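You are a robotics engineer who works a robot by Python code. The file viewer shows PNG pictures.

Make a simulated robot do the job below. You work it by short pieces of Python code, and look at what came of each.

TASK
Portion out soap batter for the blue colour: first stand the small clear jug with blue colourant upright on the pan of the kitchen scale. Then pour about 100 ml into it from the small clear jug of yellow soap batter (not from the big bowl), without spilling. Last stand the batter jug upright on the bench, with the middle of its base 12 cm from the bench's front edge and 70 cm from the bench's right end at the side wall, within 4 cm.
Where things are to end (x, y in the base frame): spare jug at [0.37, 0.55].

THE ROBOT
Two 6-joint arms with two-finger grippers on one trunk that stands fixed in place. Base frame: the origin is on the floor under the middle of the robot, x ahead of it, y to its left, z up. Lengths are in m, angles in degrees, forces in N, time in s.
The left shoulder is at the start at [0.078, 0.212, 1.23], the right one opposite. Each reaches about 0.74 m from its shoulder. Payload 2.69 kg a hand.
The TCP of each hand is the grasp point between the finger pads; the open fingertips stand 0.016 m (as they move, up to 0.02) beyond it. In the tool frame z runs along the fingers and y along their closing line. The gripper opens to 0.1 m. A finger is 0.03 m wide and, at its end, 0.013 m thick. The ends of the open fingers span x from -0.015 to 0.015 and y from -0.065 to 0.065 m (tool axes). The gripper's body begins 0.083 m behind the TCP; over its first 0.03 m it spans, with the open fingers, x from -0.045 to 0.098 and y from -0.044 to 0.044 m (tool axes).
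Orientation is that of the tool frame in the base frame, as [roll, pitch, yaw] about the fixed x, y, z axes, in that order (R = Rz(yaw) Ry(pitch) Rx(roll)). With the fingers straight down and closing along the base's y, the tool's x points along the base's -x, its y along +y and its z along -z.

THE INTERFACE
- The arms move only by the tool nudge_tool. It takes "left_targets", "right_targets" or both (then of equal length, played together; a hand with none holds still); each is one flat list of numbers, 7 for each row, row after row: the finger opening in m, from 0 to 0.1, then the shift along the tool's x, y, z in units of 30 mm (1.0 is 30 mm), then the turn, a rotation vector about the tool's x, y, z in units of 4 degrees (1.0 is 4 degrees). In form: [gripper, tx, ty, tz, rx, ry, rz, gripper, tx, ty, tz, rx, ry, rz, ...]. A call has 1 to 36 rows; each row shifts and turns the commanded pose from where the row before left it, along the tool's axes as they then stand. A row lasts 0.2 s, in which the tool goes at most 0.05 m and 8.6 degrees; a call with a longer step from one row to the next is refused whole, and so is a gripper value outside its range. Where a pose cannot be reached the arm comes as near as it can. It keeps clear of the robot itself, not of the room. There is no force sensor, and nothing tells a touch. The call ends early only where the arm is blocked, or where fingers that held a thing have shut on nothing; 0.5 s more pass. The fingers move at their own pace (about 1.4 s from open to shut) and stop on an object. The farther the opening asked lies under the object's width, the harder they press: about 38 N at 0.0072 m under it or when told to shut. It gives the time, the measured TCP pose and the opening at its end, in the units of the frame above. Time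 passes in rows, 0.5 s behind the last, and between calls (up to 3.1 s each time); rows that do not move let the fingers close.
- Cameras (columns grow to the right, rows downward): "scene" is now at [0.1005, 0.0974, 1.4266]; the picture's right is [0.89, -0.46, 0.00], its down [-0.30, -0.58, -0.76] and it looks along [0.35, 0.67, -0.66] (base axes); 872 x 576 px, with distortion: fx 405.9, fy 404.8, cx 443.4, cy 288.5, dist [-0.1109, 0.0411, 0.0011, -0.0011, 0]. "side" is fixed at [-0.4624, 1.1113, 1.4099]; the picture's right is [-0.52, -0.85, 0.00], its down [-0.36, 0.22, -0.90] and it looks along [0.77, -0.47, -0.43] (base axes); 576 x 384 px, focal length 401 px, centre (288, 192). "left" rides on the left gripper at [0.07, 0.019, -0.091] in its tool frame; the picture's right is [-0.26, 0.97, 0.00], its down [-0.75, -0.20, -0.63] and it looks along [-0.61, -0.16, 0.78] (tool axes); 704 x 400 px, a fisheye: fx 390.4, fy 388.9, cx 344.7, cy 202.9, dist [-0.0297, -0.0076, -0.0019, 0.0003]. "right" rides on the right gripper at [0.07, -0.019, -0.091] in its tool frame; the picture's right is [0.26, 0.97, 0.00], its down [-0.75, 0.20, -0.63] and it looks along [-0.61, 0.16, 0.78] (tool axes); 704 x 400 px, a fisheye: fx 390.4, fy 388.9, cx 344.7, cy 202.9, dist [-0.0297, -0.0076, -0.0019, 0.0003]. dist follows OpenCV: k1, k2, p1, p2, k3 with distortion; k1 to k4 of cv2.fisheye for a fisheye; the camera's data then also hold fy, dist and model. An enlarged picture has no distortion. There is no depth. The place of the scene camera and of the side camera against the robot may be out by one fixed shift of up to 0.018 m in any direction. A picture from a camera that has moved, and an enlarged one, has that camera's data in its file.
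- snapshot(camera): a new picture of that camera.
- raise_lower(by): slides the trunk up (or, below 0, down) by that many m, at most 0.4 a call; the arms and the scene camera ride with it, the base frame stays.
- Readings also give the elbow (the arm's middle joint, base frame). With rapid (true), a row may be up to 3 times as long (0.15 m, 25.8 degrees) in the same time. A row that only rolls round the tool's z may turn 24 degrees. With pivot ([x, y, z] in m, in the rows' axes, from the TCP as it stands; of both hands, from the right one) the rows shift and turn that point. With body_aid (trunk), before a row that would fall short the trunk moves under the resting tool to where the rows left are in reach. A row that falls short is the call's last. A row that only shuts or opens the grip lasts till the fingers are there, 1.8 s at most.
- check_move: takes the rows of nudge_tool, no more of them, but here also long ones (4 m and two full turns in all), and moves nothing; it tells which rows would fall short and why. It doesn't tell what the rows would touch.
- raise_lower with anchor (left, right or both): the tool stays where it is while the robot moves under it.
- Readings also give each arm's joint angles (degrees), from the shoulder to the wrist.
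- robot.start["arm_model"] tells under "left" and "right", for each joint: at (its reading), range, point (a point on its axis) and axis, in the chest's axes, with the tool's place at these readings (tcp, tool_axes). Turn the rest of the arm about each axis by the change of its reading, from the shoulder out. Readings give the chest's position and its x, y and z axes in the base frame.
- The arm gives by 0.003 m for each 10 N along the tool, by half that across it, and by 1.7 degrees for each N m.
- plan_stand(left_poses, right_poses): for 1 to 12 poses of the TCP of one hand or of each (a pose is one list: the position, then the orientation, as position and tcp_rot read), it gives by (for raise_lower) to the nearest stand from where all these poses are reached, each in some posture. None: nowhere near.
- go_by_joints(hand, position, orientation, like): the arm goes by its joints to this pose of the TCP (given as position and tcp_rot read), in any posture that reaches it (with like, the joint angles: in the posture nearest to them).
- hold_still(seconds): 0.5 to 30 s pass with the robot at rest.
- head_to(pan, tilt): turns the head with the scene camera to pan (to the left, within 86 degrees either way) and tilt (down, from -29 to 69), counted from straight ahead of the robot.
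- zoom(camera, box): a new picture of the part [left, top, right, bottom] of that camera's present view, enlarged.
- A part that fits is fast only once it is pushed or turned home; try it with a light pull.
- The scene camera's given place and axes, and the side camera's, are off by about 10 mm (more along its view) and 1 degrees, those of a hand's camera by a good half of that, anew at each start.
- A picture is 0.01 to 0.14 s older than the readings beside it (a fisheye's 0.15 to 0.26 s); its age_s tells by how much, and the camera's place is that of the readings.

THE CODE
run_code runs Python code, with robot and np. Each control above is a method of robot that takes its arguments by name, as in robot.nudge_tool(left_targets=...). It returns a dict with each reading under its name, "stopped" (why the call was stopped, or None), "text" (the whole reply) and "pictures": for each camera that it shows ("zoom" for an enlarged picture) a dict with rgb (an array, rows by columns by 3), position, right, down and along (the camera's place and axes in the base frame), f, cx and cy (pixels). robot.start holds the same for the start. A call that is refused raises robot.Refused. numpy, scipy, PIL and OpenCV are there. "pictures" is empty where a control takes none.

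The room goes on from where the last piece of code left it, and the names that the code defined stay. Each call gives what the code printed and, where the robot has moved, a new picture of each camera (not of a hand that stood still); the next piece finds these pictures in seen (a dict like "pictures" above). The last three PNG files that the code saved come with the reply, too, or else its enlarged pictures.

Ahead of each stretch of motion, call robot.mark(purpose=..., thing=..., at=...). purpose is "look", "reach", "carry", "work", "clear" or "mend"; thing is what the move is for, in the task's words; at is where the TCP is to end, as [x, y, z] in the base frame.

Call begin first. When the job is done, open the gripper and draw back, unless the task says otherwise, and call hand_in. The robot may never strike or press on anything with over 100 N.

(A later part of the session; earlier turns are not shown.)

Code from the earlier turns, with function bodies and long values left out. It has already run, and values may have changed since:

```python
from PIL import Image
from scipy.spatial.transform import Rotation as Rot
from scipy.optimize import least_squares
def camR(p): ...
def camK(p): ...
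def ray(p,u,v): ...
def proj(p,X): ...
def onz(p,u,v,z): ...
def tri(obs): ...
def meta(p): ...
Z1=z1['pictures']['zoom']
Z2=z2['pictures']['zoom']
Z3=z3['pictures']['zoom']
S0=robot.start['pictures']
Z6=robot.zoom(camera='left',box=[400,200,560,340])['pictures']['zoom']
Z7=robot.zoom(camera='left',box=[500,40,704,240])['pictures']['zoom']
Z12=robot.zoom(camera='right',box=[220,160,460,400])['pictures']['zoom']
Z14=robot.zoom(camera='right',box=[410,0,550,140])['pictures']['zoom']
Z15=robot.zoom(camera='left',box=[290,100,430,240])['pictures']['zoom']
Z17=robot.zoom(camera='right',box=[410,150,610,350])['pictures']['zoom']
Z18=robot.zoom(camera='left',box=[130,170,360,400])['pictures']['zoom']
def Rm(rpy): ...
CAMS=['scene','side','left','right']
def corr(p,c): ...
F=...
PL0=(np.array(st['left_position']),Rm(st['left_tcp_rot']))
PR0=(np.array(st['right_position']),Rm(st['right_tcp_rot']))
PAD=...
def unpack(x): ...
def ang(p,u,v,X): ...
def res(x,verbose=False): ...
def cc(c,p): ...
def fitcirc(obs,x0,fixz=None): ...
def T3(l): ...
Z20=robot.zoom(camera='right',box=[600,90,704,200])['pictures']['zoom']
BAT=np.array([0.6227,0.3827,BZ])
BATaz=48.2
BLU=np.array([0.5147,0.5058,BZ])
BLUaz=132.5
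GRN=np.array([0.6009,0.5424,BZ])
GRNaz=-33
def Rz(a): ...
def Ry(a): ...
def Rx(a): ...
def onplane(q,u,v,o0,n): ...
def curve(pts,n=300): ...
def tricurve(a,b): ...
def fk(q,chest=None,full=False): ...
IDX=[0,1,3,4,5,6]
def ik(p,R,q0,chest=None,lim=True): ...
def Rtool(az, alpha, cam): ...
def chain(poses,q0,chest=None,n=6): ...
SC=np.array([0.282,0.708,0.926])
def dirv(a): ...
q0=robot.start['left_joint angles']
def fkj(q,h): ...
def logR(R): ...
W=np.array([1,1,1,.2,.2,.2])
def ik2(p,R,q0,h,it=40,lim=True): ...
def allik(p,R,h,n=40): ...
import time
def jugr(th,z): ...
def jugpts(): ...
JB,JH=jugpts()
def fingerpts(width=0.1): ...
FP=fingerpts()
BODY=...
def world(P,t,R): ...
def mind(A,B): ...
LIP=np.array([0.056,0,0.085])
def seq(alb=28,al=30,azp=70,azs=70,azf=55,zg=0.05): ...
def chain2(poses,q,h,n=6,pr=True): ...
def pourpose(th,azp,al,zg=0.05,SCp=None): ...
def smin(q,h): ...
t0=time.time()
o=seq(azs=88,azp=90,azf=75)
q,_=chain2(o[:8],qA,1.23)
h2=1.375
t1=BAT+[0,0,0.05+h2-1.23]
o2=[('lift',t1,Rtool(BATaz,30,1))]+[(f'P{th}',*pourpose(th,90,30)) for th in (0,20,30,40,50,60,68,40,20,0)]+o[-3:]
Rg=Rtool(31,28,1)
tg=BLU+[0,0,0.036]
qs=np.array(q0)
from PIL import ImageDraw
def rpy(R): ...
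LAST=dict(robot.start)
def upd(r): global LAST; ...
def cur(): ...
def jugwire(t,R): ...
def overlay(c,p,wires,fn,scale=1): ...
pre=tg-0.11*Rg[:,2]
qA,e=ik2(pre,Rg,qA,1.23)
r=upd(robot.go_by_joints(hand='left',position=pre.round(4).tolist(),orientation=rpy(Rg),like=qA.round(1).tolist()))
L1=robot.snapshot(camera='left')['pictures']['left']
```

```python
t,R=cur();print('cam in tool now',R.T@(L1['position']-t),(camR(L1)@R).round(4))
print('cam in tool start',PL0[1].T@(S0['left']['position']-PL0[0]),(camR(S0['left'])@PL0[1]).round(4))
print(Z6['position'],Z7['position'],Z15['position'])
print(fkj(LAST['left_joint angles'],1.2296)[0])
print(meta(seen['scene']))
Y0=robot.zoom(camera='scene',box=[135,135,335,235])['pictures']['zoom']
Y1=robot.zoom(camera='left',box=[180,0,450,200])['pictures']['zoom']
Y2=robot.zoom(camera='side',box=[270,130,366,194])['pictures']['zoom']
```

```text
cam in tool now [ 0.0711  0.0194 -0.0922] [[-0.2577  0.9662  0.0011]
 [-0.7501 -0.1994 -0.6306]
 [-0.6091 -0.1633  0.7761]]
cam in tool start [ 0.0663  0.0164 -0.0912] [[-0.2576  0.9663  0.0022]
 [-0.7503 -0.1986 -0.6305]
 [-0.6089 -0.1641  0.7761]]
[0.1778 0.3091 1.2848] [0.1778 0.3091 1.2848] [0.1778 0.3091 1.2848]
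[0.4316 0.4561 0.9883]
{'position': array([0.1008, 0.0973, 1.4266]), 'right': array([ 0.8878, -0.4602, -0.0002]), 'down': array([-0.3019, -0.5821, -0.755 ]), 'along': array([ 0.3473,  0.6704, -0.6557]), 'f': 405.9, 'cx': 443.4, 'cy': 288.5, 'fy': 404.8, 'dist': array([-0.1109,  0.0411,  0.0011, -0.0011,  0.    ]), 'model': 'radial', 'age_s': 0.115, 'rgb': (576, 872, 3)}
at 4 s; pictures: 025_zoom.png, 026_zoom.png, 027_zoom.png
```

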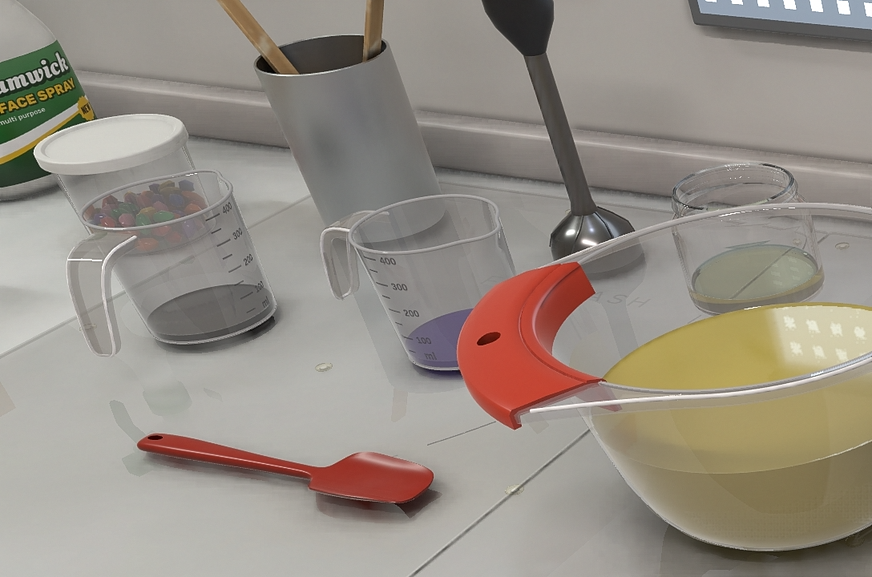

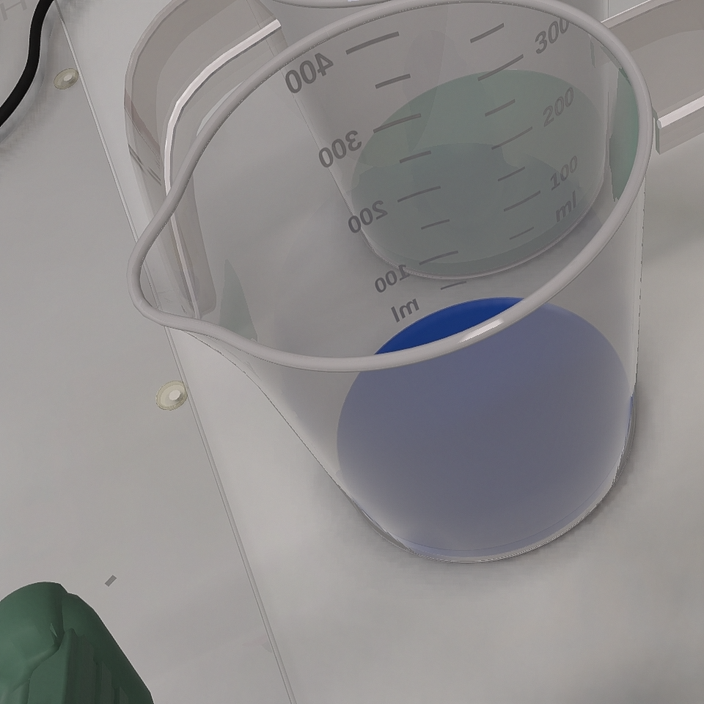

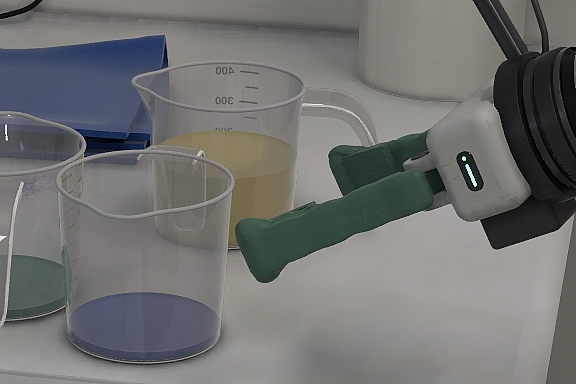

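```python
Y3=robot.zoom(camera='left',box=[250,300,350,400])['pictures']['zoom']
Y4=robot.zoom(camera='scene',box=[470,235,620,335])['pictures']['zoom']
Y5=robot.zoom(camera='left',box=[470,0,704,270])['pictures']['zoom']
```

```text
at 4 s; pictures: 028_zoom.png, 029_zoom.png, 030_zoom.png
```

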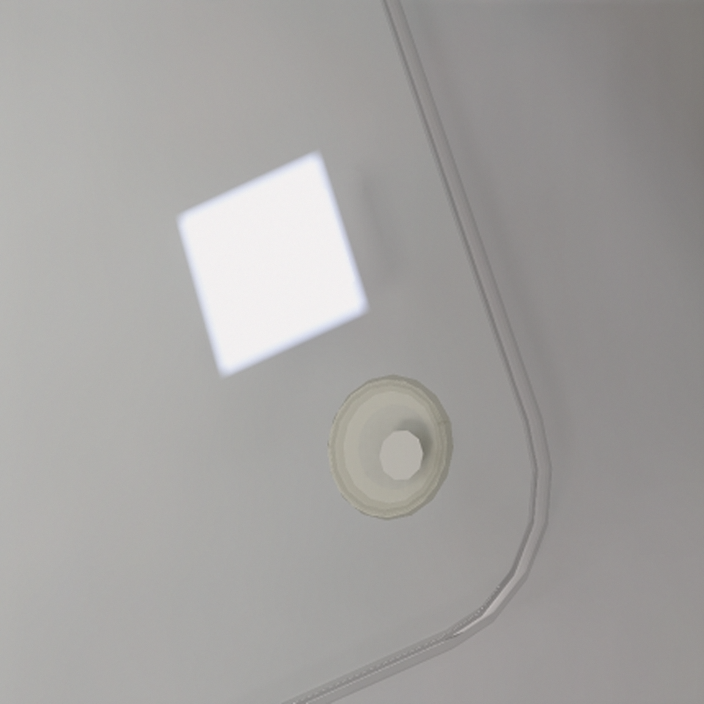

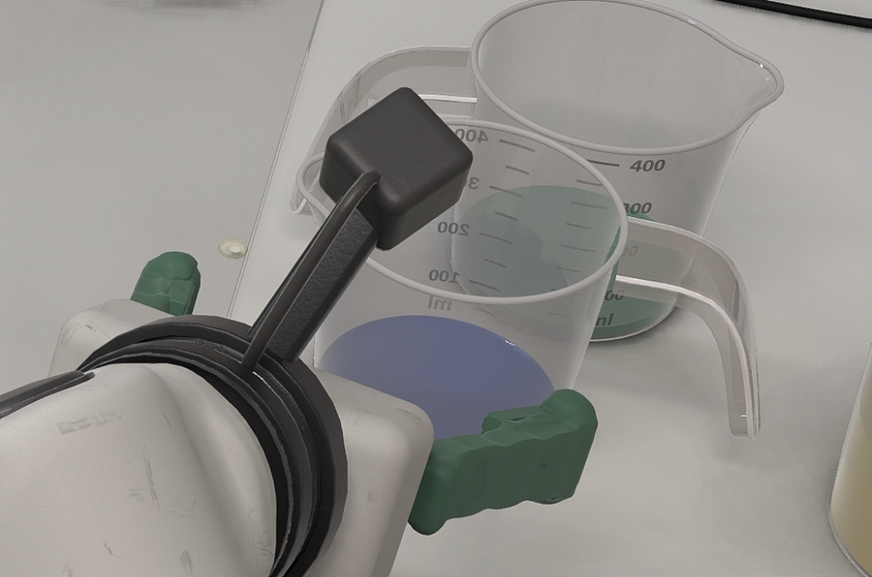

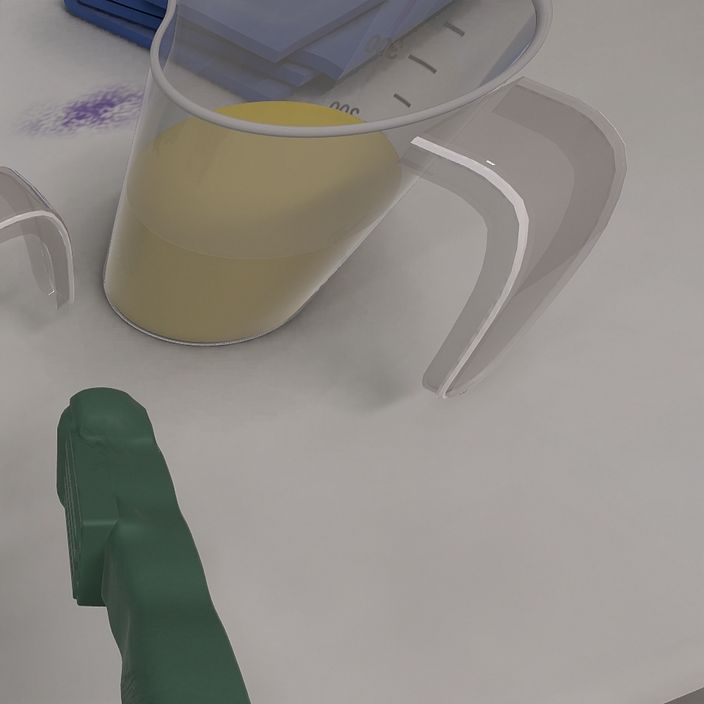

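```python
def orth(R):
    U,_,Vt=np.linalg.svd(R);return U@Vt
MNT={'left':(np.array([0.07,0.0188,-0.091]),orth(np.array([[-0.2588,0.9659,0],[-0.7504,-0.2011,-0.6297],[-0.6082,-0.163,0.7768]]))),
     'right':(np.array([0.07,-0.0188,-0.091]),orth(np.array([[0.2588,0.9659,0],[-0.7504,0.2011,-0.6297],[-0.6082,0.163,0.7768]])))}
def sethand(p,c,pose):
    t,R=pose;p['position']=t+R@MNT[c][0];p['right'],p['down'],p['along']=MNT[c][1]@R.T;return p
def setscene(p,dz=0):
    for k in('right','down','along'):p[k]=S0['scene'][k]
    p['position']=np.array(S0['scene']['position'])+[0,0,dz];return p
PL0=(np.array([0.2448,0.2924,1.1943]),PL0[1]);PR0=(np.array([0.5258,0.045,1.1942]),PR0[1])
PL1=(np.array([0.432,0.456,0.9878]),Rm([179.95,-62.05,31.1]))
for p in (Z6,Z7,Z15,Z18,S0['left']):sethand(p,'left',PL0)
for p in (Z3,Z12,Z14,Z17,Z20,S0['right']):sethand(p,'right',PR0)
for p in (Y1,Y3,Y5,L1):sethand(p,'left',PL1)
setscene(Y4);setscene(Y0)
PAD=[(c,p,u,v,PR0 if c=='right' else PL0,a,b) for c,p,u,v,_,a,b in PAD[:10]]+[('side',Y2,385,144,PL1,1,1),('side',Y2,397,176,PL1,-1,1),('side',Y2,313,201,PL1,1,-1),('scene',Y4,490,412,PL1,1,1)]
F['dot']+=[('left',Y1,173,395)];F['dot2']+=[('left',Y3,395,451)];F['fleck']+=[('left',Y1,111,580)];F['dot3']+=[('left',Y1,67,78)]
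F['rail1']+=[('left',Y5,413,141)]
F['m400']=[('left',Y1,372,44),('scene',Y4,517,144),('right',Z20,470,535)]
F['m200']=[('left',Y1,419,195),('scene',Y4,495,238)]
F['m300']=[('left',Y1,397,123),('scene',Y4,506,192),('right',Z20,419,505)]
F['brail']=[('left',Y1,660,121),('scene',Y4,618,277),('right',Z20,373,455)]
names=list(F)
x0=np.r_[np.zeros(24),0.012,0.048,-0.015,0.15,np.concatenate([tri([(p,u,v) for c,p,u,v in F[n]])[0] for n in names])]
sol=least_squares(res,x0,loss='soft_l1',x_scale=0.01)
res(sol.x,True);C,pad,L,P=unpack(sol.x);print()
for c in CAMS: print(c,C[c][:3],np.degrees(C[c][3:]))
print(pad,L)
cov=np.linalg.inv(sol.jac.T@sol.jac);sd=np.sqrt(np.diag(cov))
for i,n in enumerate(names): print(n,P[n],sd[28+3*i:31+3*i])
rimY1=[(250,355),(320,364),(400,359),(480,332),(560,278),(620,205),(646,130),(632,68),(590,27),(530,5),(380,10),(310,38),(250,85)]
print('blue rim',fitcirc([('side',Z1,[(238,193),(250,178),(280,170),(310,168),(350,173),(372,183),(379,195),(368,207),(345,214),(248,205)]),
 ('scene',Y4,[(470,122),(540,138),(595,174),(623,220),(608,265),(560,294),(500,301),(430,289),(380,269)]),
 ('right',Z20,[(377,505),(395,460),(450,405),(520,360),(590,330),(400,540),(460,546),(530,530)]),('left',Y1,rimY1)],[0.51,0.51,0.99,0.045]))
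print('blue base',fitcirc([('side',Z1,[(247,315),(265,331),(305,339),(345,334),(367,318)]),('scene',Z2,[(180,380),(205,371),(220,352)]),('right',Z3,[(345,305),(360,268),(400,232),(450,211),(480,210)]),('left',Y1,[(380,531),(430,556),(480,562),(550,543),(610,490),(633,430)])],[0.51,0.51,0.90,0.04]))
print('batter rim',fitcirc([('scene',Z2,[(436,258),(445,285),(470,312),(510,336),(560,347),(600,348),(635,336),(655,308),(645,278),(620,252)]),
 ('left',Z6,[(203,445),(215,413),(250,383),(300,363),(350,357),(400,362),(440,380),(215,478),(250,500),(300,506)]),
 ('right',Z3,[(110,490),(120,455),(150,420),(190,400),(230,394),(270,403),(291,430),(283,462)]),
 ('side',Z1,[(434,117),(420,131),(380,136),(340,131),(400,101),(365,97)]),('left',Y5,[(165,85),(220,120),(310,133),(400,121),(480,90),(535,42)])],[0.62,0.38,0.99,0.045]))
```

```text
T scene 0.1; T side 0.3; T left 0.2; dot side 0.2; dot scene 0.2; dot right 0.3; dot left 1.7; dot left 0.3; dot2 scene 1.9; dot2 side 1.0; dot2 left 3.4; dot2 left 1.8; fleck scene 0.9; fleck side 0.4; fleck left 1.7; fleck right 0.0; fleck left 0.9; dot3 left 1.6; dot3 right 2.1; dot3 left 2.9; H1 scene 0.4; H1 right 0.2; H1 left 0.4; H2 scene 0.8; H2 right 0.5; H2 left 0.6; roll side 0.0; roll right 0.0; back scene 0.9; back right 0.4; back side 0.8; rail1 scene 1.9; rail1 right 0.8; rail1 left 2.8; rail1 left 1.8; rail2 scene 0.0; rail2 right 0.0; cloth scene 2.2; cloth left 1.4; d1 scene 0.3; d1 side 0.4; d2 scene 0.3; d2 side 0.4; d3 scene 0.0; d3 side 0.0; d4 scene 0.1; d4 side 0.1; m400 left 0.4; m400 scene 0.4; m400 right 2.0; m200 left 0.1; m200 scene 0.3; m300 left 0.2; m300 scene 0.6; m300 right 0.0; brail left 0.5; brail scene 1.0; brail right 1.2; pad left 0.4; pad left 0.2; pad scene 0.1; pad scene 0.4; pad right 0.2; pad right 0.3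; pad side 0.2; pad side 0.6; pad left 1.0; pad left 0.1; pad side 1.1; pad side 1.9; pad side 0.6; pad scene 0.6; 
scene [0.0039 0.0037 0.0075] [ 0.1029 -1.0976  0.685 ]
side [-0.0176  0.0036  0.0119] [ 0.6403  0.2232 -0.1374]
left [-0.0017 -0.0028  0.0037] [ 0.067  -0.2455  0.6309]
right [-0.0001  0.0056  0.0087] [ 0.4074 -0.3555 -0.4793]
[ 0.0106  0.0437 -0.0215] 0.16869575291915878
T [0.2551 0.5986 0.926 ] [0.0012 0.0016 0.002 ]
dot [0.5027 0.6028 0.8998] [0.0015 0.0012 0.0018]
dot2 [0.3687 0.4774 0.8998] [0.001  0.001  0.0018]
fleck [0.4412 0.5851 0.9046] [0.0013 0.0013 0.0019]
dot3 [0.6277 0.7294 0.8996] [0.0025 0.002  0.0019]
H1 [0.4853 0.2577 0.8278] [0.0013 0.0007 0.0024]
H2 [0.5516 0.1913 0.8277] [0.0014 0.0008 0.0024]
roll [0.7782 0.0983 1.1294] [0.0046 0.0015 0.0027]
back [1.2343 0.433  0.8965] [0.0075 0.0035 0.0036]
rail1 [0.5828 0.3589 0.9784] [0.0012 0.0007 0.0018]
rail2 [0.6038 0.3376 0.9789] [0.0015 0.0016 0.0024]
cloth [0.7308 0.3745 0.9194] [0.0055 0.0016 0.0044]
d1 [0.2449 0.6246 0.9251] [0.0015 0.0019 0.0021]
d2 [0.2293 0.6071 0.9238] [0.0015 0.0019 0.0021]
d3 [0.1861 0.6494 0.9244] [0.0016 0.0022 0.0021]
d4 [0.2034 0.6665 0.9243] [0.0016 0.0022 0.0021]
m400 [0.5509 0.5277 0.9781] [0.0016 0.0012 0.002 ]
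m200 [0.5488 0.5262 0.9419] [0.0063 0.0048 0.0067]
m300 [0.5511 0.5277 0.9595] [0.0016 0.0011 0.002 ]
brail [0.5343 0.4617 0.9795] [0.0014 0.0008 0.002 ]
blue rim (array([0.5145, 0.5042, 0.9834, 0.044 ]), 1.88)
blue base (array([0.5145, 0.5034, 0.8991, 0.0389]), 1.11)
batter rim (array([0.6226, 0.3815, 0.9822, 0.0442]), 3.12)
at 4 s; pictures: none, as the robot has not moved
```

```python
for p in (Z6,Z7,Z15,Z18,S0['left']):p['grp']=0
for p in (Y1,Y3,Y5,L1):p['grp']=1
G={0:np.zeros(6),1:np.zeros(6)};GS={0:0.003,1:0.0007}
_corr=corr if '_corr' not in globals() else _corr
def corr(p,c): return _corr(p,c+G.get(p.get('grp',-1),0))
def res2(x,verbose=False):
    n=len(G);r=[]
    for i,k in enumerate(sorted(G)):
        G[k]=x[len(x)-6*n+6*i:len(x)-6*n+6*i+6];r+=list(G[k][:3]/GS[k])+list(G[k][3:]/np.radians(0.15))
    return np.r_[res(x[:-6*n],verbose),r]
sol=least_squares(res2,np.r_[x0,np.zeros(12)],loss='soft_l1',x_scale=0.01)
res2(sol.x,True);C,pad,L,P=unpack(sol.x);print();print(G)
for c in CAMS: print(c,C[c][:3],np.degrees(C[c][3:]))
print(pad,L)
for i,n in enumerate(names): print(n,P[n],end='; ')
br=fitcirc([('side',Z1,[(238,193),(250,178),(280,170),(310,168),(350,173),(372,183),(379,195),(368,207),(345,214),(248,205)]),
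 ('scene',Y4,[(470,122),(540,138),(595,174),(623,220),(608,265),(560,294),(500,301),(430,289),(380,269)]),
 ('right',Z20,[(377,505),(395,460),(450,405),(520,360),(590,330),(400,540),(460,546),(530,530)]),('left',Y1,rimY1)],[0.51,0.51,0.99,0.045])
bs=fitcirc([('side',Z1,[(247,315),(265,331),(305,339),(345,334),(367,318)]),('scene',Z2,[(180,380),(205,371),(220,352)]),('right',Z3,[(345,305),(360,268),(400,232),(450,211),(480,210)]),('left',Y1,[(380,531),(430,556),(480,562),(550,543),(610,490),(633,430)])],[0.51,0.51,0.90,0.04])
print('\n',br,bs)
for X in (br[0][:3],bs[0][:3]): print('in tool',PL1[1].T@(X-PL1[0]))
print('spout',onz(cc('left',Y1),138,295,br[0][2]))
```

```text
T scene 0.5; T side 0.1; T left 0.3; dot side 0.2; dot scene 0.6; dot right 0.6; dot left 0.7; dot left 0.2; dot2 scene 0.5; dot2 side 0.7; dot2 left 0.6; dot2 left 0.4; fleck scene 0.9; fleck side 0.3; fleck left 0.3; fleck right 0.4; fleck left 0.2; dot3 left 0.1; dot3 right 1.2; dot3 left 0.7; H1 scene 0.5; H1 right 0.2; H1 left 0.4; H2 scene 0.5; H2 right 0.6; H2 left 0.2; roll side 0.0; roll right 0.0; back scene 0.6; back right 0.2; back side 0.7; rail1 scene 1.0; rail1 right 0.8; rail1 left 0.4; rail1 left 0.1; rail2 scene 0.3; rail2 right 0.2; cloth scene 1.6; cloth left 1.1; d1 scene 0.3; d1 side 0.4; d2 scene 0.3; d2 side 0.4; d3 scene 0.0; d3 side 0.0; d4 scene 0.1; d4 side 0.1; m400 left 0.5; m400 scene 0.4; m400 right 2.0; m200 left 0.1; m200 scene 0.2; m300 left 0.1; m300 scene 0.6; m300 right 0.1; brail left 0.4; brail scene 0.7; brail right 0.8; pad left 0.7; pad left 0.4; pad scene 0.2; pad scene 0.4; pad right 0.2; pad right 0.3; pad side 0.3; pad side 0.6; pad left 1.3; pad left 0.1; pad side 0.7; pad side 2.0; pad side 0.3; pad scene 0.9; 
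{0: array([ 0.0014, -0.0006, -0.0007, -0.0039,  0.0003, -0.0022]), 1: array([-0.0001, -0.    ,  0.0001,  0.0041, -0.0007,  0.0085])}
scene [0.0035 0.0049 0.0068] [ 0.2727 -1.0795  0.5679]
side [-0.0144  0.0027  0.0077] [ 0.6017 -0.0274  0.0543]
left [-0.0033 -0.0032  0.0034] [ 0.0161 -0.1499  0.6543]
right [0.0003 0.0048 0.0086] [ 0.2272 -0.353  -0.3673]
[ 0.0108  0.0444 -0.021 ] 0.16743426803781605
T [0.255  0.5994 0.9257]; dot [0.5043 0.6047 0.9001]; dot2 [0.3688 0.4796 0.9003]; fleck [0.4424 0.5873 0.9048]; dot3 [0.6304 0.7318 0.9   ]; H1 [0.4861 0.2582 0.8292]; H2 [0.5523 0.192  0.8292]; roll [0.7801 0.0988 1.1289]; back [1.2402 0.4355 0.8969]; rail1 [0.5829 0.3592 0.9787]; rail2 [0.6044 0.3381 0.9797]; cloth [0.7332 0.3761 0.9203]; d1 [0.2451 0.6257 0.9251]; d2 [0.2294 0.6081 0.9237]; d3 [0.1862 0.6504 0.9243]; d4 [0.2034 0.6676 0.9242]; m400 [0.5518 0.5285 0.9789]; m200 [0.5484 0.5262 0.9439]; m300 [0.552  0.5286 0.9602]; brail [0.5351 0.4627 0.9797]; 
 (array([0.5153, 0.5055, 0.9839, 0.0442]), 1.79) (array([0.5154, 0.5049, 0.8992, 0.0392]), 1.0)
in tool [0.0419 0.0005 0.0874]
in tool [-0.0329  0.0011  0.127 ]
spout [0.4784 0.543  0.9839]
at 4 s; pictures: none, as the robot has not moved
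```

```python
BZ=0.8993
BLU=np.array([0.5152,0.5051,BZ]);BLUaz=133.8;BAT=np.array([0.6235,0.3824,BZ]);GRN[2]=BZ
CMD=(pre.copy(),Rg.copy())
def rows(poses,start=None):
    t,R=CMD if start is None else start;o=[]
    for p,Rn,g in poses:
        o+=[float(g)]+(R.T@(p-t)/0.03).tolist()+(np.degrees(Rot.from_matrix(R.T@Rn).as_rotvec())/4).tolist();t,R=p,Rn
    return [round(x,5) for x in o]
def ease(n):
    s=np.linspace(0,1,n+1)[1:];return s*s*(3-2*s)
def slerp(R0,R1,s): return R0@Rot.from_rotvec(Rot.from_matrix(R0.T@R1).as_rotvec()*s).as_matrix()
def line(a,b,n,g): return [(a[0]+(b[0]-a[0])*s,slerp(a[1],b[1],s),g) for s in ease(n)]
def play(poses):
    global CMD
    r=upd(robot.nudge_tool(left_targets=rows(poses)))
    CMD=(poses[-1][0].copy(),poses[-1][1].copy());t,R=cur()
    print('err mm',((t-CMD[0])*1000).round(1),'deg',np.degrees(logR(R@CMD[1].T)).round(2));return r
def check(poses): print(robot.check_move(left_targets=rows(poses))['text'])
tg=BLU+[0,0,0.037]+0.001*Rg[:,2]
ps=line(CMD,(tg,Rg),9,0.1)+[(tg,Rg,0.1),(tg,Rg,0.077)]
check(ps)
r=play(ps)
Y6=robot.zoom(camera='side',box=[260,135,356,199])['pictures']['zoom']
Y7=robot.zoom(camera='scene',box=[470,235,620,335])['pictures']['zoom']
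```

```text
every row is in reach
stopped None | t 6.6 pos [0.5164, 0.5058, 0.9366] rot [180.0, -62.2, 31.0] w 0.0947 q [5.6, 32.6, 0.0, 91.7, -9.0, -47.4, -131.6] chest [0.0012, 0.0003, 1.2296]
err mm [0.4 0.2 0.8] deg [ 0.1  -0.17 -0.  ]
at 7 s; pictures: scene, left, side, 033_zoom.png, 034_zoom.png
```

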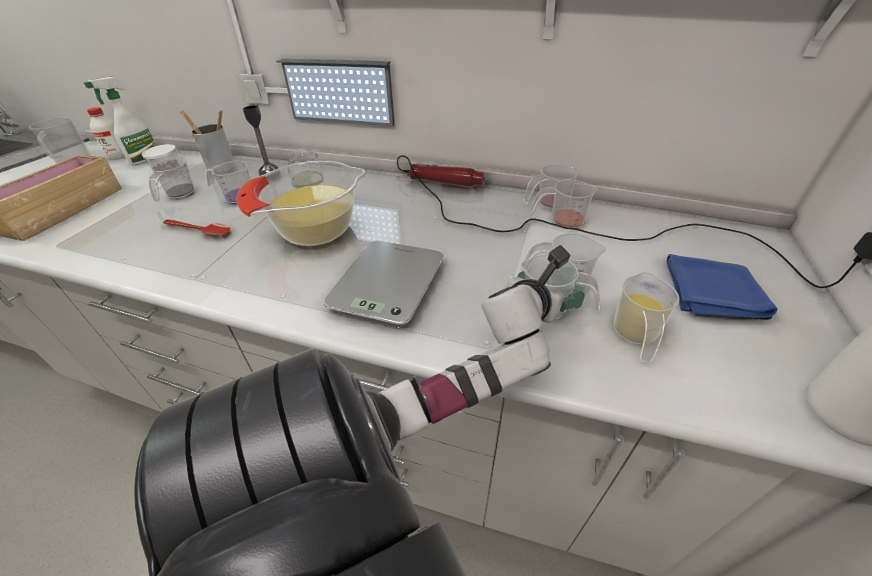

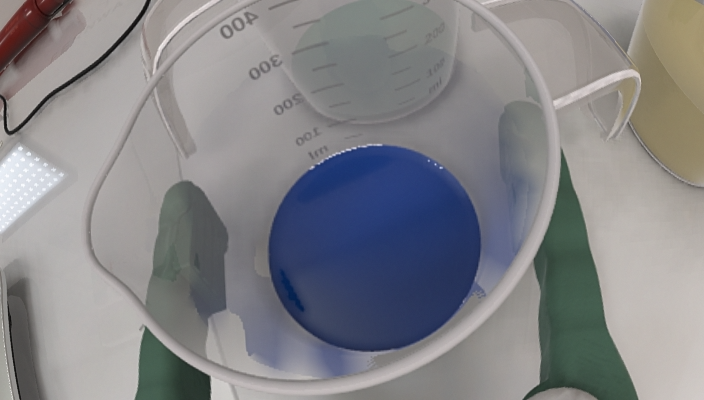

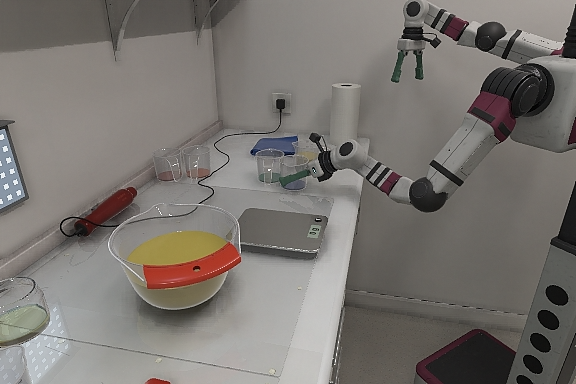

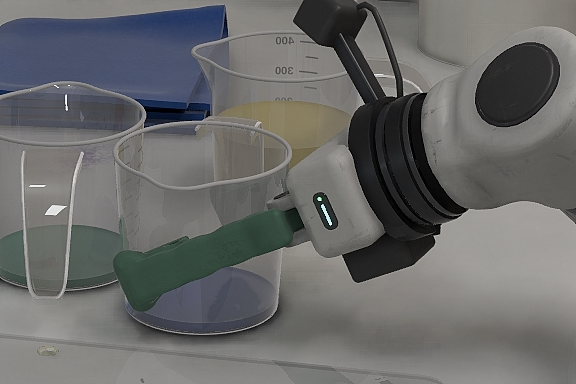

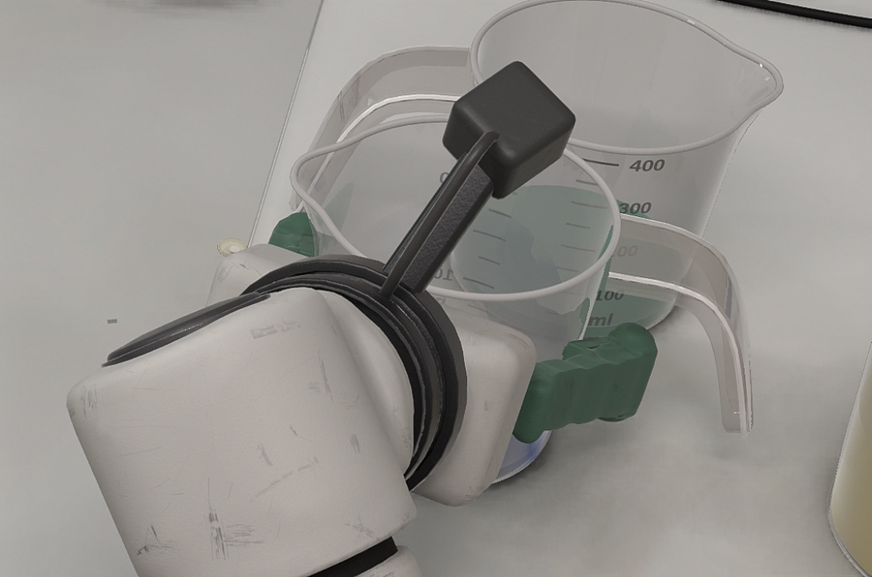

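```python
r=robot.snapshot(camera='left');print(r['text'])
L2=sethand(r['pictures']['left'],'left',cur());L2['grp']=1
Y8=robot.zoom(camera='left',box=[110,160,310,360])['pictures']['zoom']
Y9=robot.zoom(camera='left',box=[430,80,630,280])['pictures']['zoom']
th=np.linspace(-np.pi,np.pi,120)
rings=[world(np.c_[(0.0395+0.0045*z/0.085)*np.cos(th),(0.0395+0.0045*z/0.085)*np.sin(th),np.full_like(th,z)],BLU,np.eye(3)) for z in (0.04,0.055)]
overlay('left',L2,jugwire(BLU,Rz(BLUaz))+rings,'o1.png',1.5)
Image.fromarray(np.asarray(Y8['rgb']).astype(np.uint8)).save('o2.png');Image.fromarray(np.asarray(Y9['rgb']).astype(np.uint8)).save('o3.png')
```

```text
taken
at 7 s; pictures: o1.png, o2.png, o3.png
```

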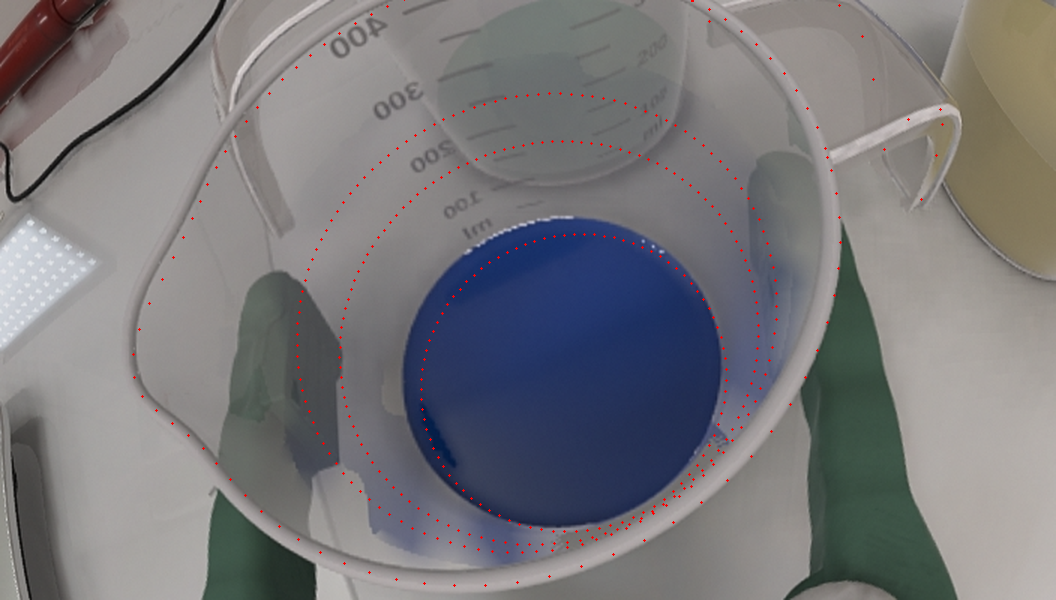

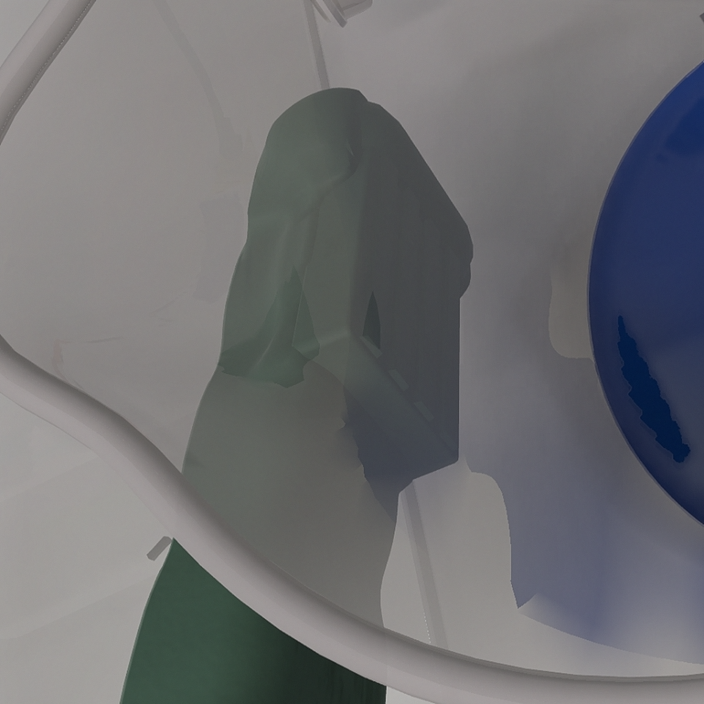

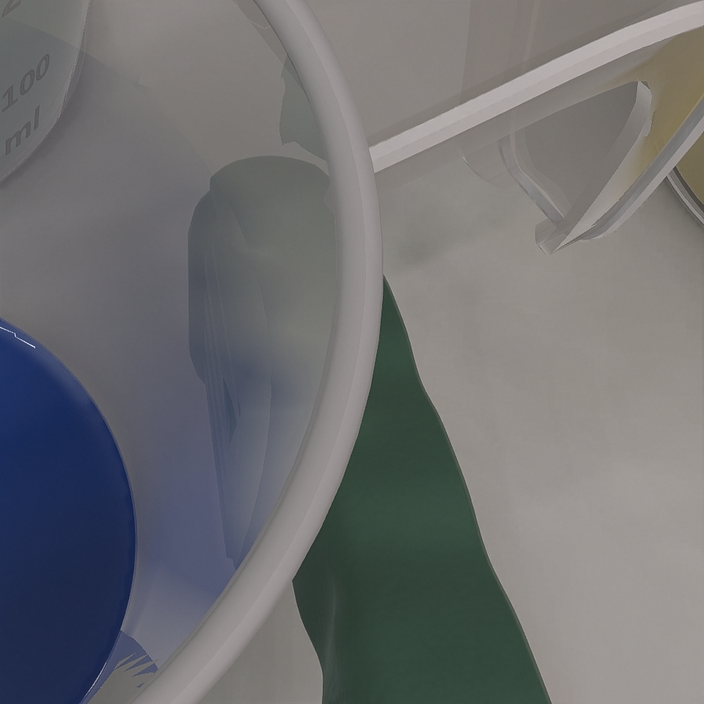

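```python
from math import comb
def bez(Pts,s):
    n=len(Pts)-1;return sum(comb(n,i)*s**i*(1-s)**(n-i)*np.array(p,float) for i,p in enumerate(Pts))
def ss(x,a=0,b=1):
    x=np.clip((x-a)/(b-a),0,1);return x*x*(3-2*x)
SC=np.array([0.2835,0.7065,0.9243])
rel=Rz(31).T@(tg-BLU);AZS=86
ts=SC+Rz(AZS)@rel;Rs=Rtool(AZS,28,1);th_s=ts+[0,0,0.014]
cp=[tg,tg+[-0.025,-0.012,0.085],th_s+[0.02,-0.03,0.06],th_s]
ps=[(bez(cp,s),Rtool(31+(AZS-31)*ss(s,0.1,0.97),28,1),0.077) for s in ease(17)]
gp=world(np.vstack([JB,JH]),GRN,Rz(GRNaz));tp=world(np.vstack([JB,JH]),BAT,Rz(BATaz));held=(world(np.vstack([JB,JH]),BLU,Rz(BLUaz))-tg)@Rg
print([(round(mind(gp,world(np.vstack([held,FP]),p,R)),3),round(mind(tp,world(np.vstack([held,FP]),p,R)),3),round(p[2]-rel[2],3)) for p,R,g in ps])
check(ps)
robot.mark(purpose='carry',thing='small clear jug with blue colourant',at=ts.round(4).tolist())
r=play(ps)
L3=sethand(robot.snapshot(camera='left')['pictures']['left'],'left',cur());L3['grp']=1
Y10=robot.zoom(camera='side',box=[225,175,345,255])['pictures']['zoom']
Y11=setscene(robot.zoom(camera='scene',box=[310,205,490,325])['pictures']['zoom'])
w=jugwire(SC+[0,0,0.014],Rz(BLUaz+AZS-31))
overlay('side',Y10,w,'o1.png',1.5);overlay('scene',Y11,w,'o2.png')
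```

```text
[(0.002, 0.025, np.float64(0.902)), (0.006, 0.026, np.float64(0.909)), (0.012, 0.03, np.float64(0.919)), (0.02, 0.04, np.float64(0.931)), (0.029, 0.056, np.float64(0.943)), (0.035, 0.078, np.float64(0.955)), (0.038, 0.109, np.float64(0.964)), (0.044, 0.147, np.float64(0.971)), (0.057, 0.19, np.float64(0.975)), (0.085, 0.233, np.float64(0.975)), (0.116, 0.274, np.float64(0.972)), (0.143, 0.298, np.float64(0.966)), (0.162, 0.315, np.float64(0.959)), (0.174, 0.327, np.float64(0.952)), (0.18, 0.334, np.float64(0.945)), (0.183, 0.338, np.float64(0.94)), (0.184, 0.339, np.float64(0.938))]
every row is in reach
stopped None | t 10.5 pos [0.2832, 0.7082, 0.9743] rot [-180.0, -62.3, 85.7] w 0.0947 q [-15.7, 61.2, 0.0, 91.6, -2.8, -76.9, -80.6] chest [0.0014, 0.0006, 1.2296]
err mm [-0.4  0.8 -0.5] deg [ 0.3  -0.02 -0.3 ]
at 10 s; pictures: scene, left, side, o1.png, o2.png
```

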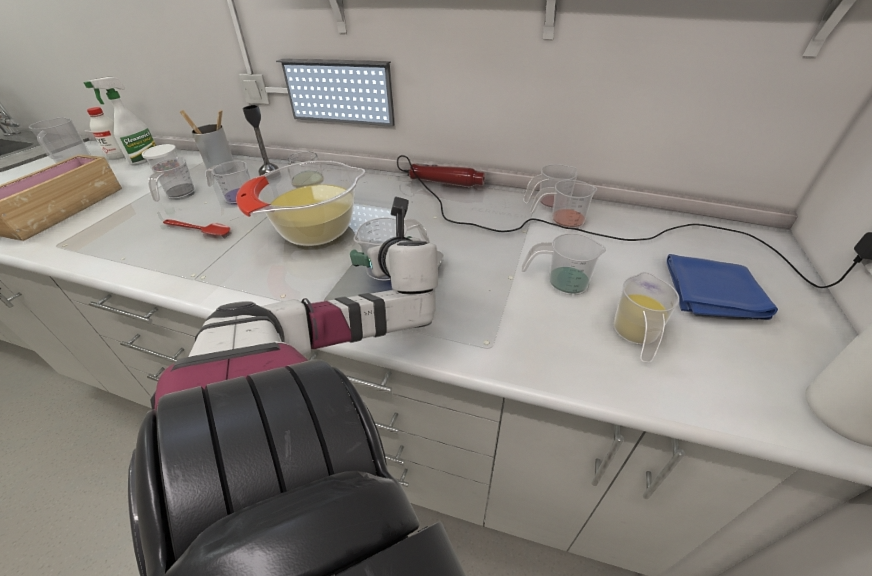

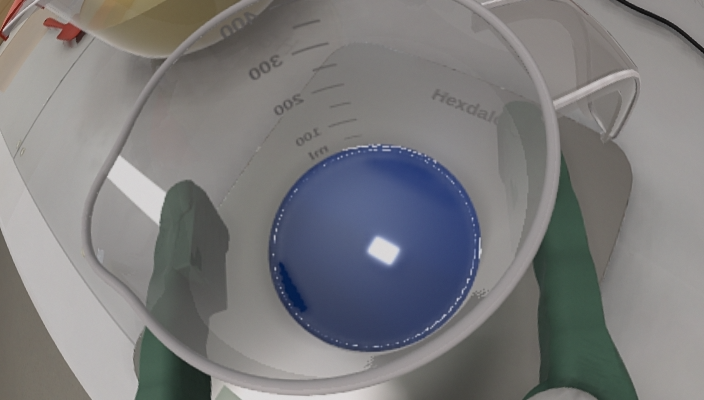

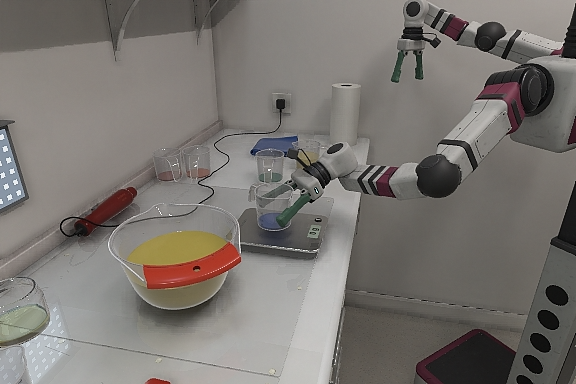

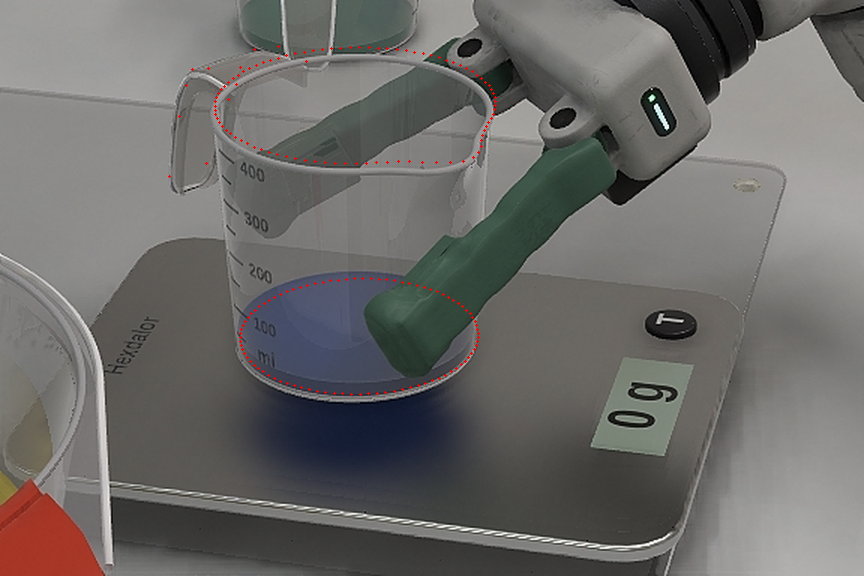

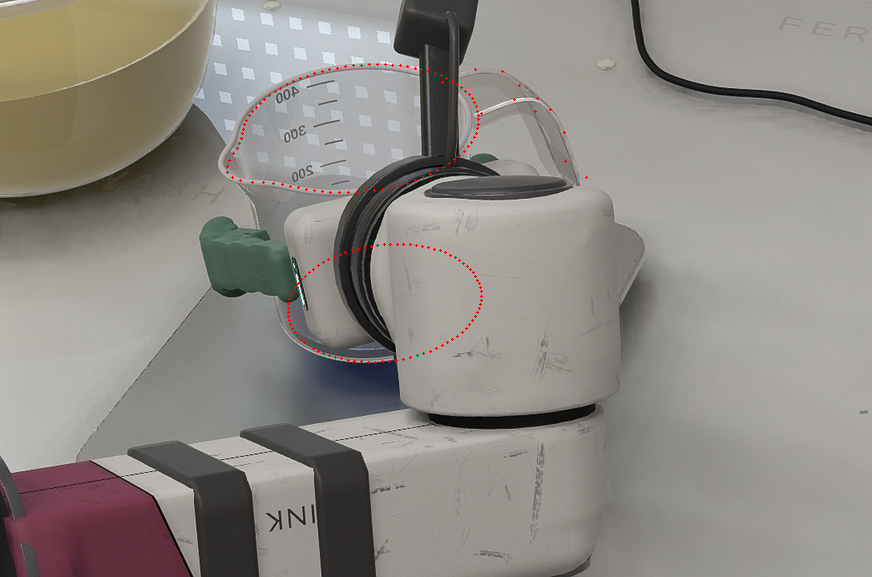

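```python
ts2=ts+[0,0,0.0008]
ps=line(CMD,(ts2,Rs),5,0.077)+[(ts2,Rs,0.077)]
r=play(ps)
Y12=robot.zoom(camera='side',box=[240,180,336,244])['pictures']['zoom']
robot.mark(purpose='clear',thing='small clear jug with blue colourant',at=(ts2-0.09*Rs[:,2]).round(4).tolist())
r=play([(ts2,Rs,0.1)])
Y13=robot.zoom(camera='side',box=[240,180,336,244])['pictures']['zoom']
L4=sethand(robot.snapshot(camera='left')['pictures']['left'],'left',cur());L4['grp']=1
```

```text
stopped None | t 11.8 pos [0.2841, 0.7068, 0.9614] rot [-179.9, -62.3, 85.7] w 0.0947 q [-14.5, 58.6, 0.0, 89.2, -5.3, -75.3, -81.4] chest [0.0011, 0.0006, 1.2296]
err mm [ 0.5 -0.6 -0.2] deg [ 0.3   0.02 -0.21]
stopped None | t 12.6 pos [0.284, 0.7066, 0.9609] rot [179.9, -62.2, 86.3] w 0.1001 q [-14.0, 58.2, 0.0, 88.9, -5.5, -75.8, -81.5] chest [0.001, 0.0003, 1.2297]
err mm [ 0.4 -0.8 -0.7] deg [ 0.2  -0.06  0.21]
at 13 s; pictures: scene, left, side, 046_zoom.png, 048_zoom.png
```

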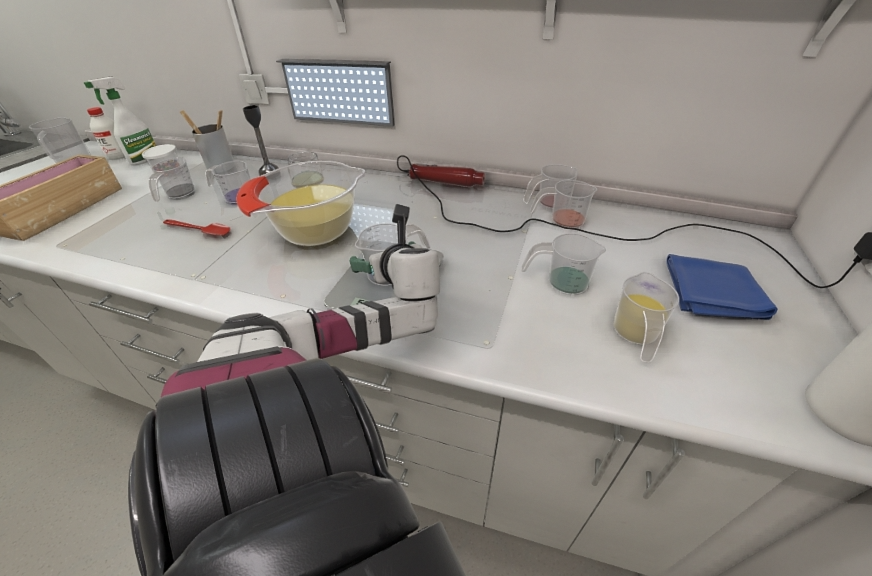

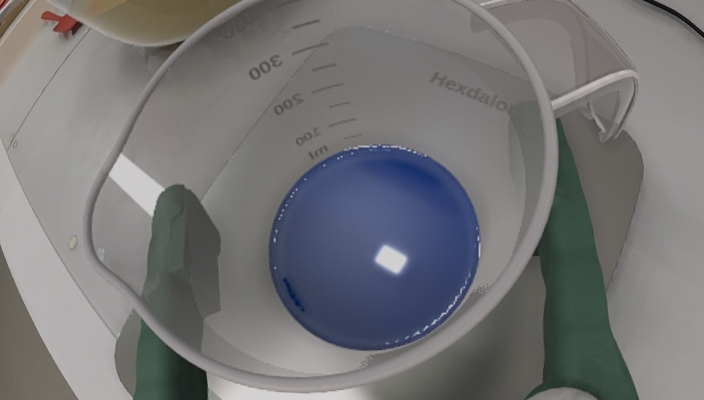

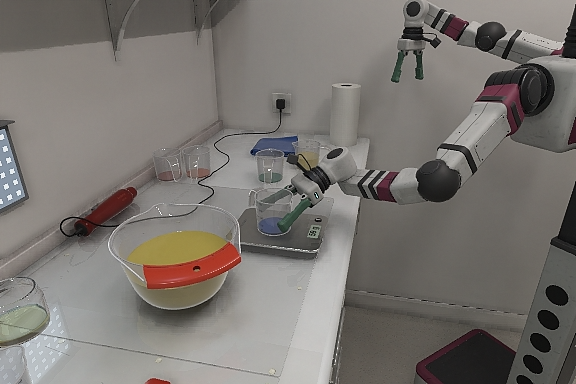

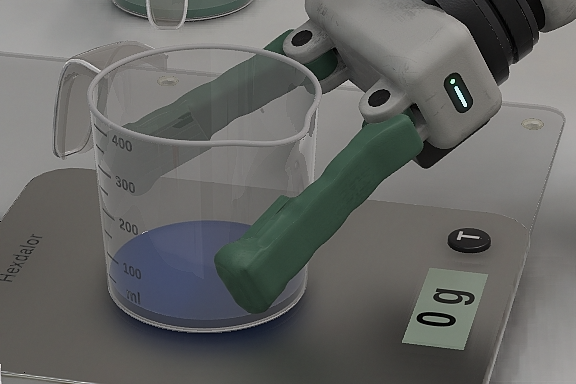

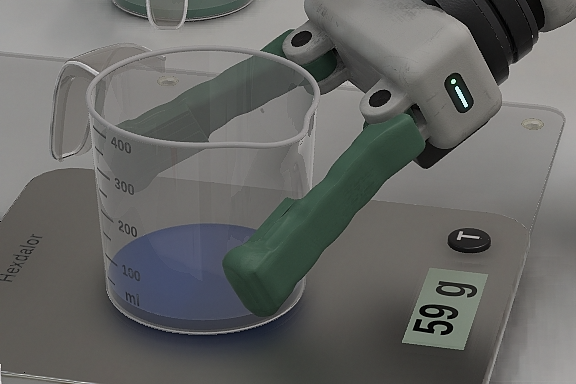

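```python
AL=24;ZG=0.042;FW=0.006
R1=Rtool(BATaz,AL,1);t1=BAT+[0,0,ZG]-FW*dirv(BATaz)
b0=t1-0.085*R1[:,2]
def arcpath(fn,n,w=None):
    s=np.linspace(0,1,400);Pp=np.array([fn(x) for x in s]);d=np.r_[0,np.cumsum(np.linalg.norm(np.diff(Pp,axis=0),axis=1))]
    return np.interp(ease(n)*d[-1],d,s),ease(n),d[-1]
cp=[ts2,ts2-0.07*Rs[:,2],ts2-0.12*Rs[:,2],ts2-0.17*Rs[:,2],t1-0.2*R1[:,2],t1-0.16*R1[:,2],b0]
sv,fr,ln=arcpath(lambda s:bez(cp,s),20);print(ln)
ps=[(bez(cp,s),slerp(Rs,R1,ss(f,0.1,0.9)),0.1) for s,f in zip(sv,fr)]
bl2=world(np.vstack([JB,JH]),SC,Rz(BLUaz+AZS-31))
q=np.array(LAST['left_joint angles']);pp=ts2
for p,R,g in ps:
    q,e=ik2(p,R,q,1.2296);pts=fkj(q,1.2296)[3];hp=world(np.vstack([FP,BODY]),p,R)
    print(p.round(3),round(np.linalg.norm(p-pp),3),'lat %.4f'%((p-ts2)@Rs[:,1]),round(mind(bl2,hp),3),round(mind(tp,hp),3),round(mind(gp,hp),3),q[IDX].round(),pts[4].round(2));pp=p
check(ps)
```

```text
0.56818272699247
[0.283 0.704 0.964] 0.004 lat 0.0000 0.004 0.317 0.194 [-15.  59.  90.  -5. -76. -81.] [0.27 0.52 1.06]
[0.283 0.693 0.969] 0.012 lat 0.0000 0.006 0.312 0.191 [-16.  59.  94.  -5. -79. -81.] [0.27 0.51 1.07]
[0.282 0.677 0.978] 0.019 lat 0.0002 0.009 0.305 0.189 [-17.  60.  99.  -4. -84. -80.] [0.27 0.5  1.07]
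[0.281 0.655 0.989] 0.025 lat 0.0015 0.014 0.295 0.185 [-18.  59. 106.  -5. -90. -80.] [0.27 0.47 1.08]
[0.284 0.627 0.999] 0.03 lat 0.0064 0.028 0.283 0.177 [-17.  57. 112.  -6. -96. -82.] [0.27 0.45 1.1 ]
[0.293 0.596 1.008] 0.034 lat 0.0170 0.047 0.269 0.167 [ -14.   52.  117.  -11. -102.  -88.] [0.27 0.42 1.1 ]
[0.306 0.562 1.015] 0.037 lat 0.0330 0.073 0.251 0.156 [  -9.   44.  121.  -19. -105.  -98.] [0.28 0.38 1.11]
[0.324 0.526 1.019] 0.04 lat 0.0531 0.101 0.221 0.151 [  -4.   35.  123.  -29. -105. -108.] [0.28 0.35 1.11]
[0.345 0.49  1.021] 0.042 lat 0.0763 0.131 0.188 0.152 [  -0.   24.  124.  -37. -102. -119.] [0.29 0.32 1.11]
[0.368 0.454 1.022] 0.042 lat 0.1017 0.164 0.154 0.149 [   3.   15.  124.  -44.  -96. -127.] [0.3  0.28 1.11]
[0.392 0.42  1.021] 0.042 lat 0.1285 0.199 0.124 0.155 [   6.    6.  123.  -49.  -90. -133.] [0.3  0.26 1.11]
[0.418 0.387 1.02 ] 0.042 lat 0.1562 0.235 0.092 0.168 [   8.   -2.  120.  -53.  -83. -137.] [0.32 0.23 1.11]
[0.444 0.357 1.017] 0.04 lat 0.1842 0.271 0.066 0.183 [  10.   -8.  116.  -57.  -78. -138.] [0.33 0.21 1.1 ]
[0.47  0.33  1.013] 0.037 lat 0.2122 0.305 0.056 0.184 [  13.  -11.  110.  -59.  -74. -137.] [0.35 0.19 1.1 ]
[0.496 0.31  1.007] 0.034 lat 0.2398 0.335 0.054 0.18 [  16.  -13.  103.  -61.  -71. -134.] [0.37 0.17 1.09]
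[0.522 0.298 1.   ] 0.03 lat 0.2665 0.358 0.048 0.173 [  20.  -12.   95.  -62.  -70. -129.] [0.4  0.16 1.08]
[0.544 0.3   0.99 ] 0.024 lat 0.2884 0.368 0.044 0.159 [  22.   -9.   89.  -61.  -70. -124.] [0.42 0.16 1.07]
[0.558 0.309 0.982] 0.019 lat 0.3013 0.368 0.04 0.144 [  24.   -6.   84.  -59.  -69. -121.] [0.43 0.17 1.07]
[0.565 0.317 0.978] 0.012 lat 0.3082 0.366 0.038 0.134 [  25.   -4.   82.  -58.  -68. -120.] [0.44 0.18 1.06]
[0.568 0.32  0.976] 0.004 lat 0.3105 0.366 0.036 0.131 [  25.   -4.   81.  -58.  -67. -119.] [0.44 0.18 1.06]
left hand would fall short: row 14, 15 (row 14: the arm would meet the robot's body; short by 0.018 m and 1.0 degrees; another posture of the arm reaches the last pose; with body_aid the robot looks for a place from which the rows are in reach)
at 13 s; pictures: scene, side
```

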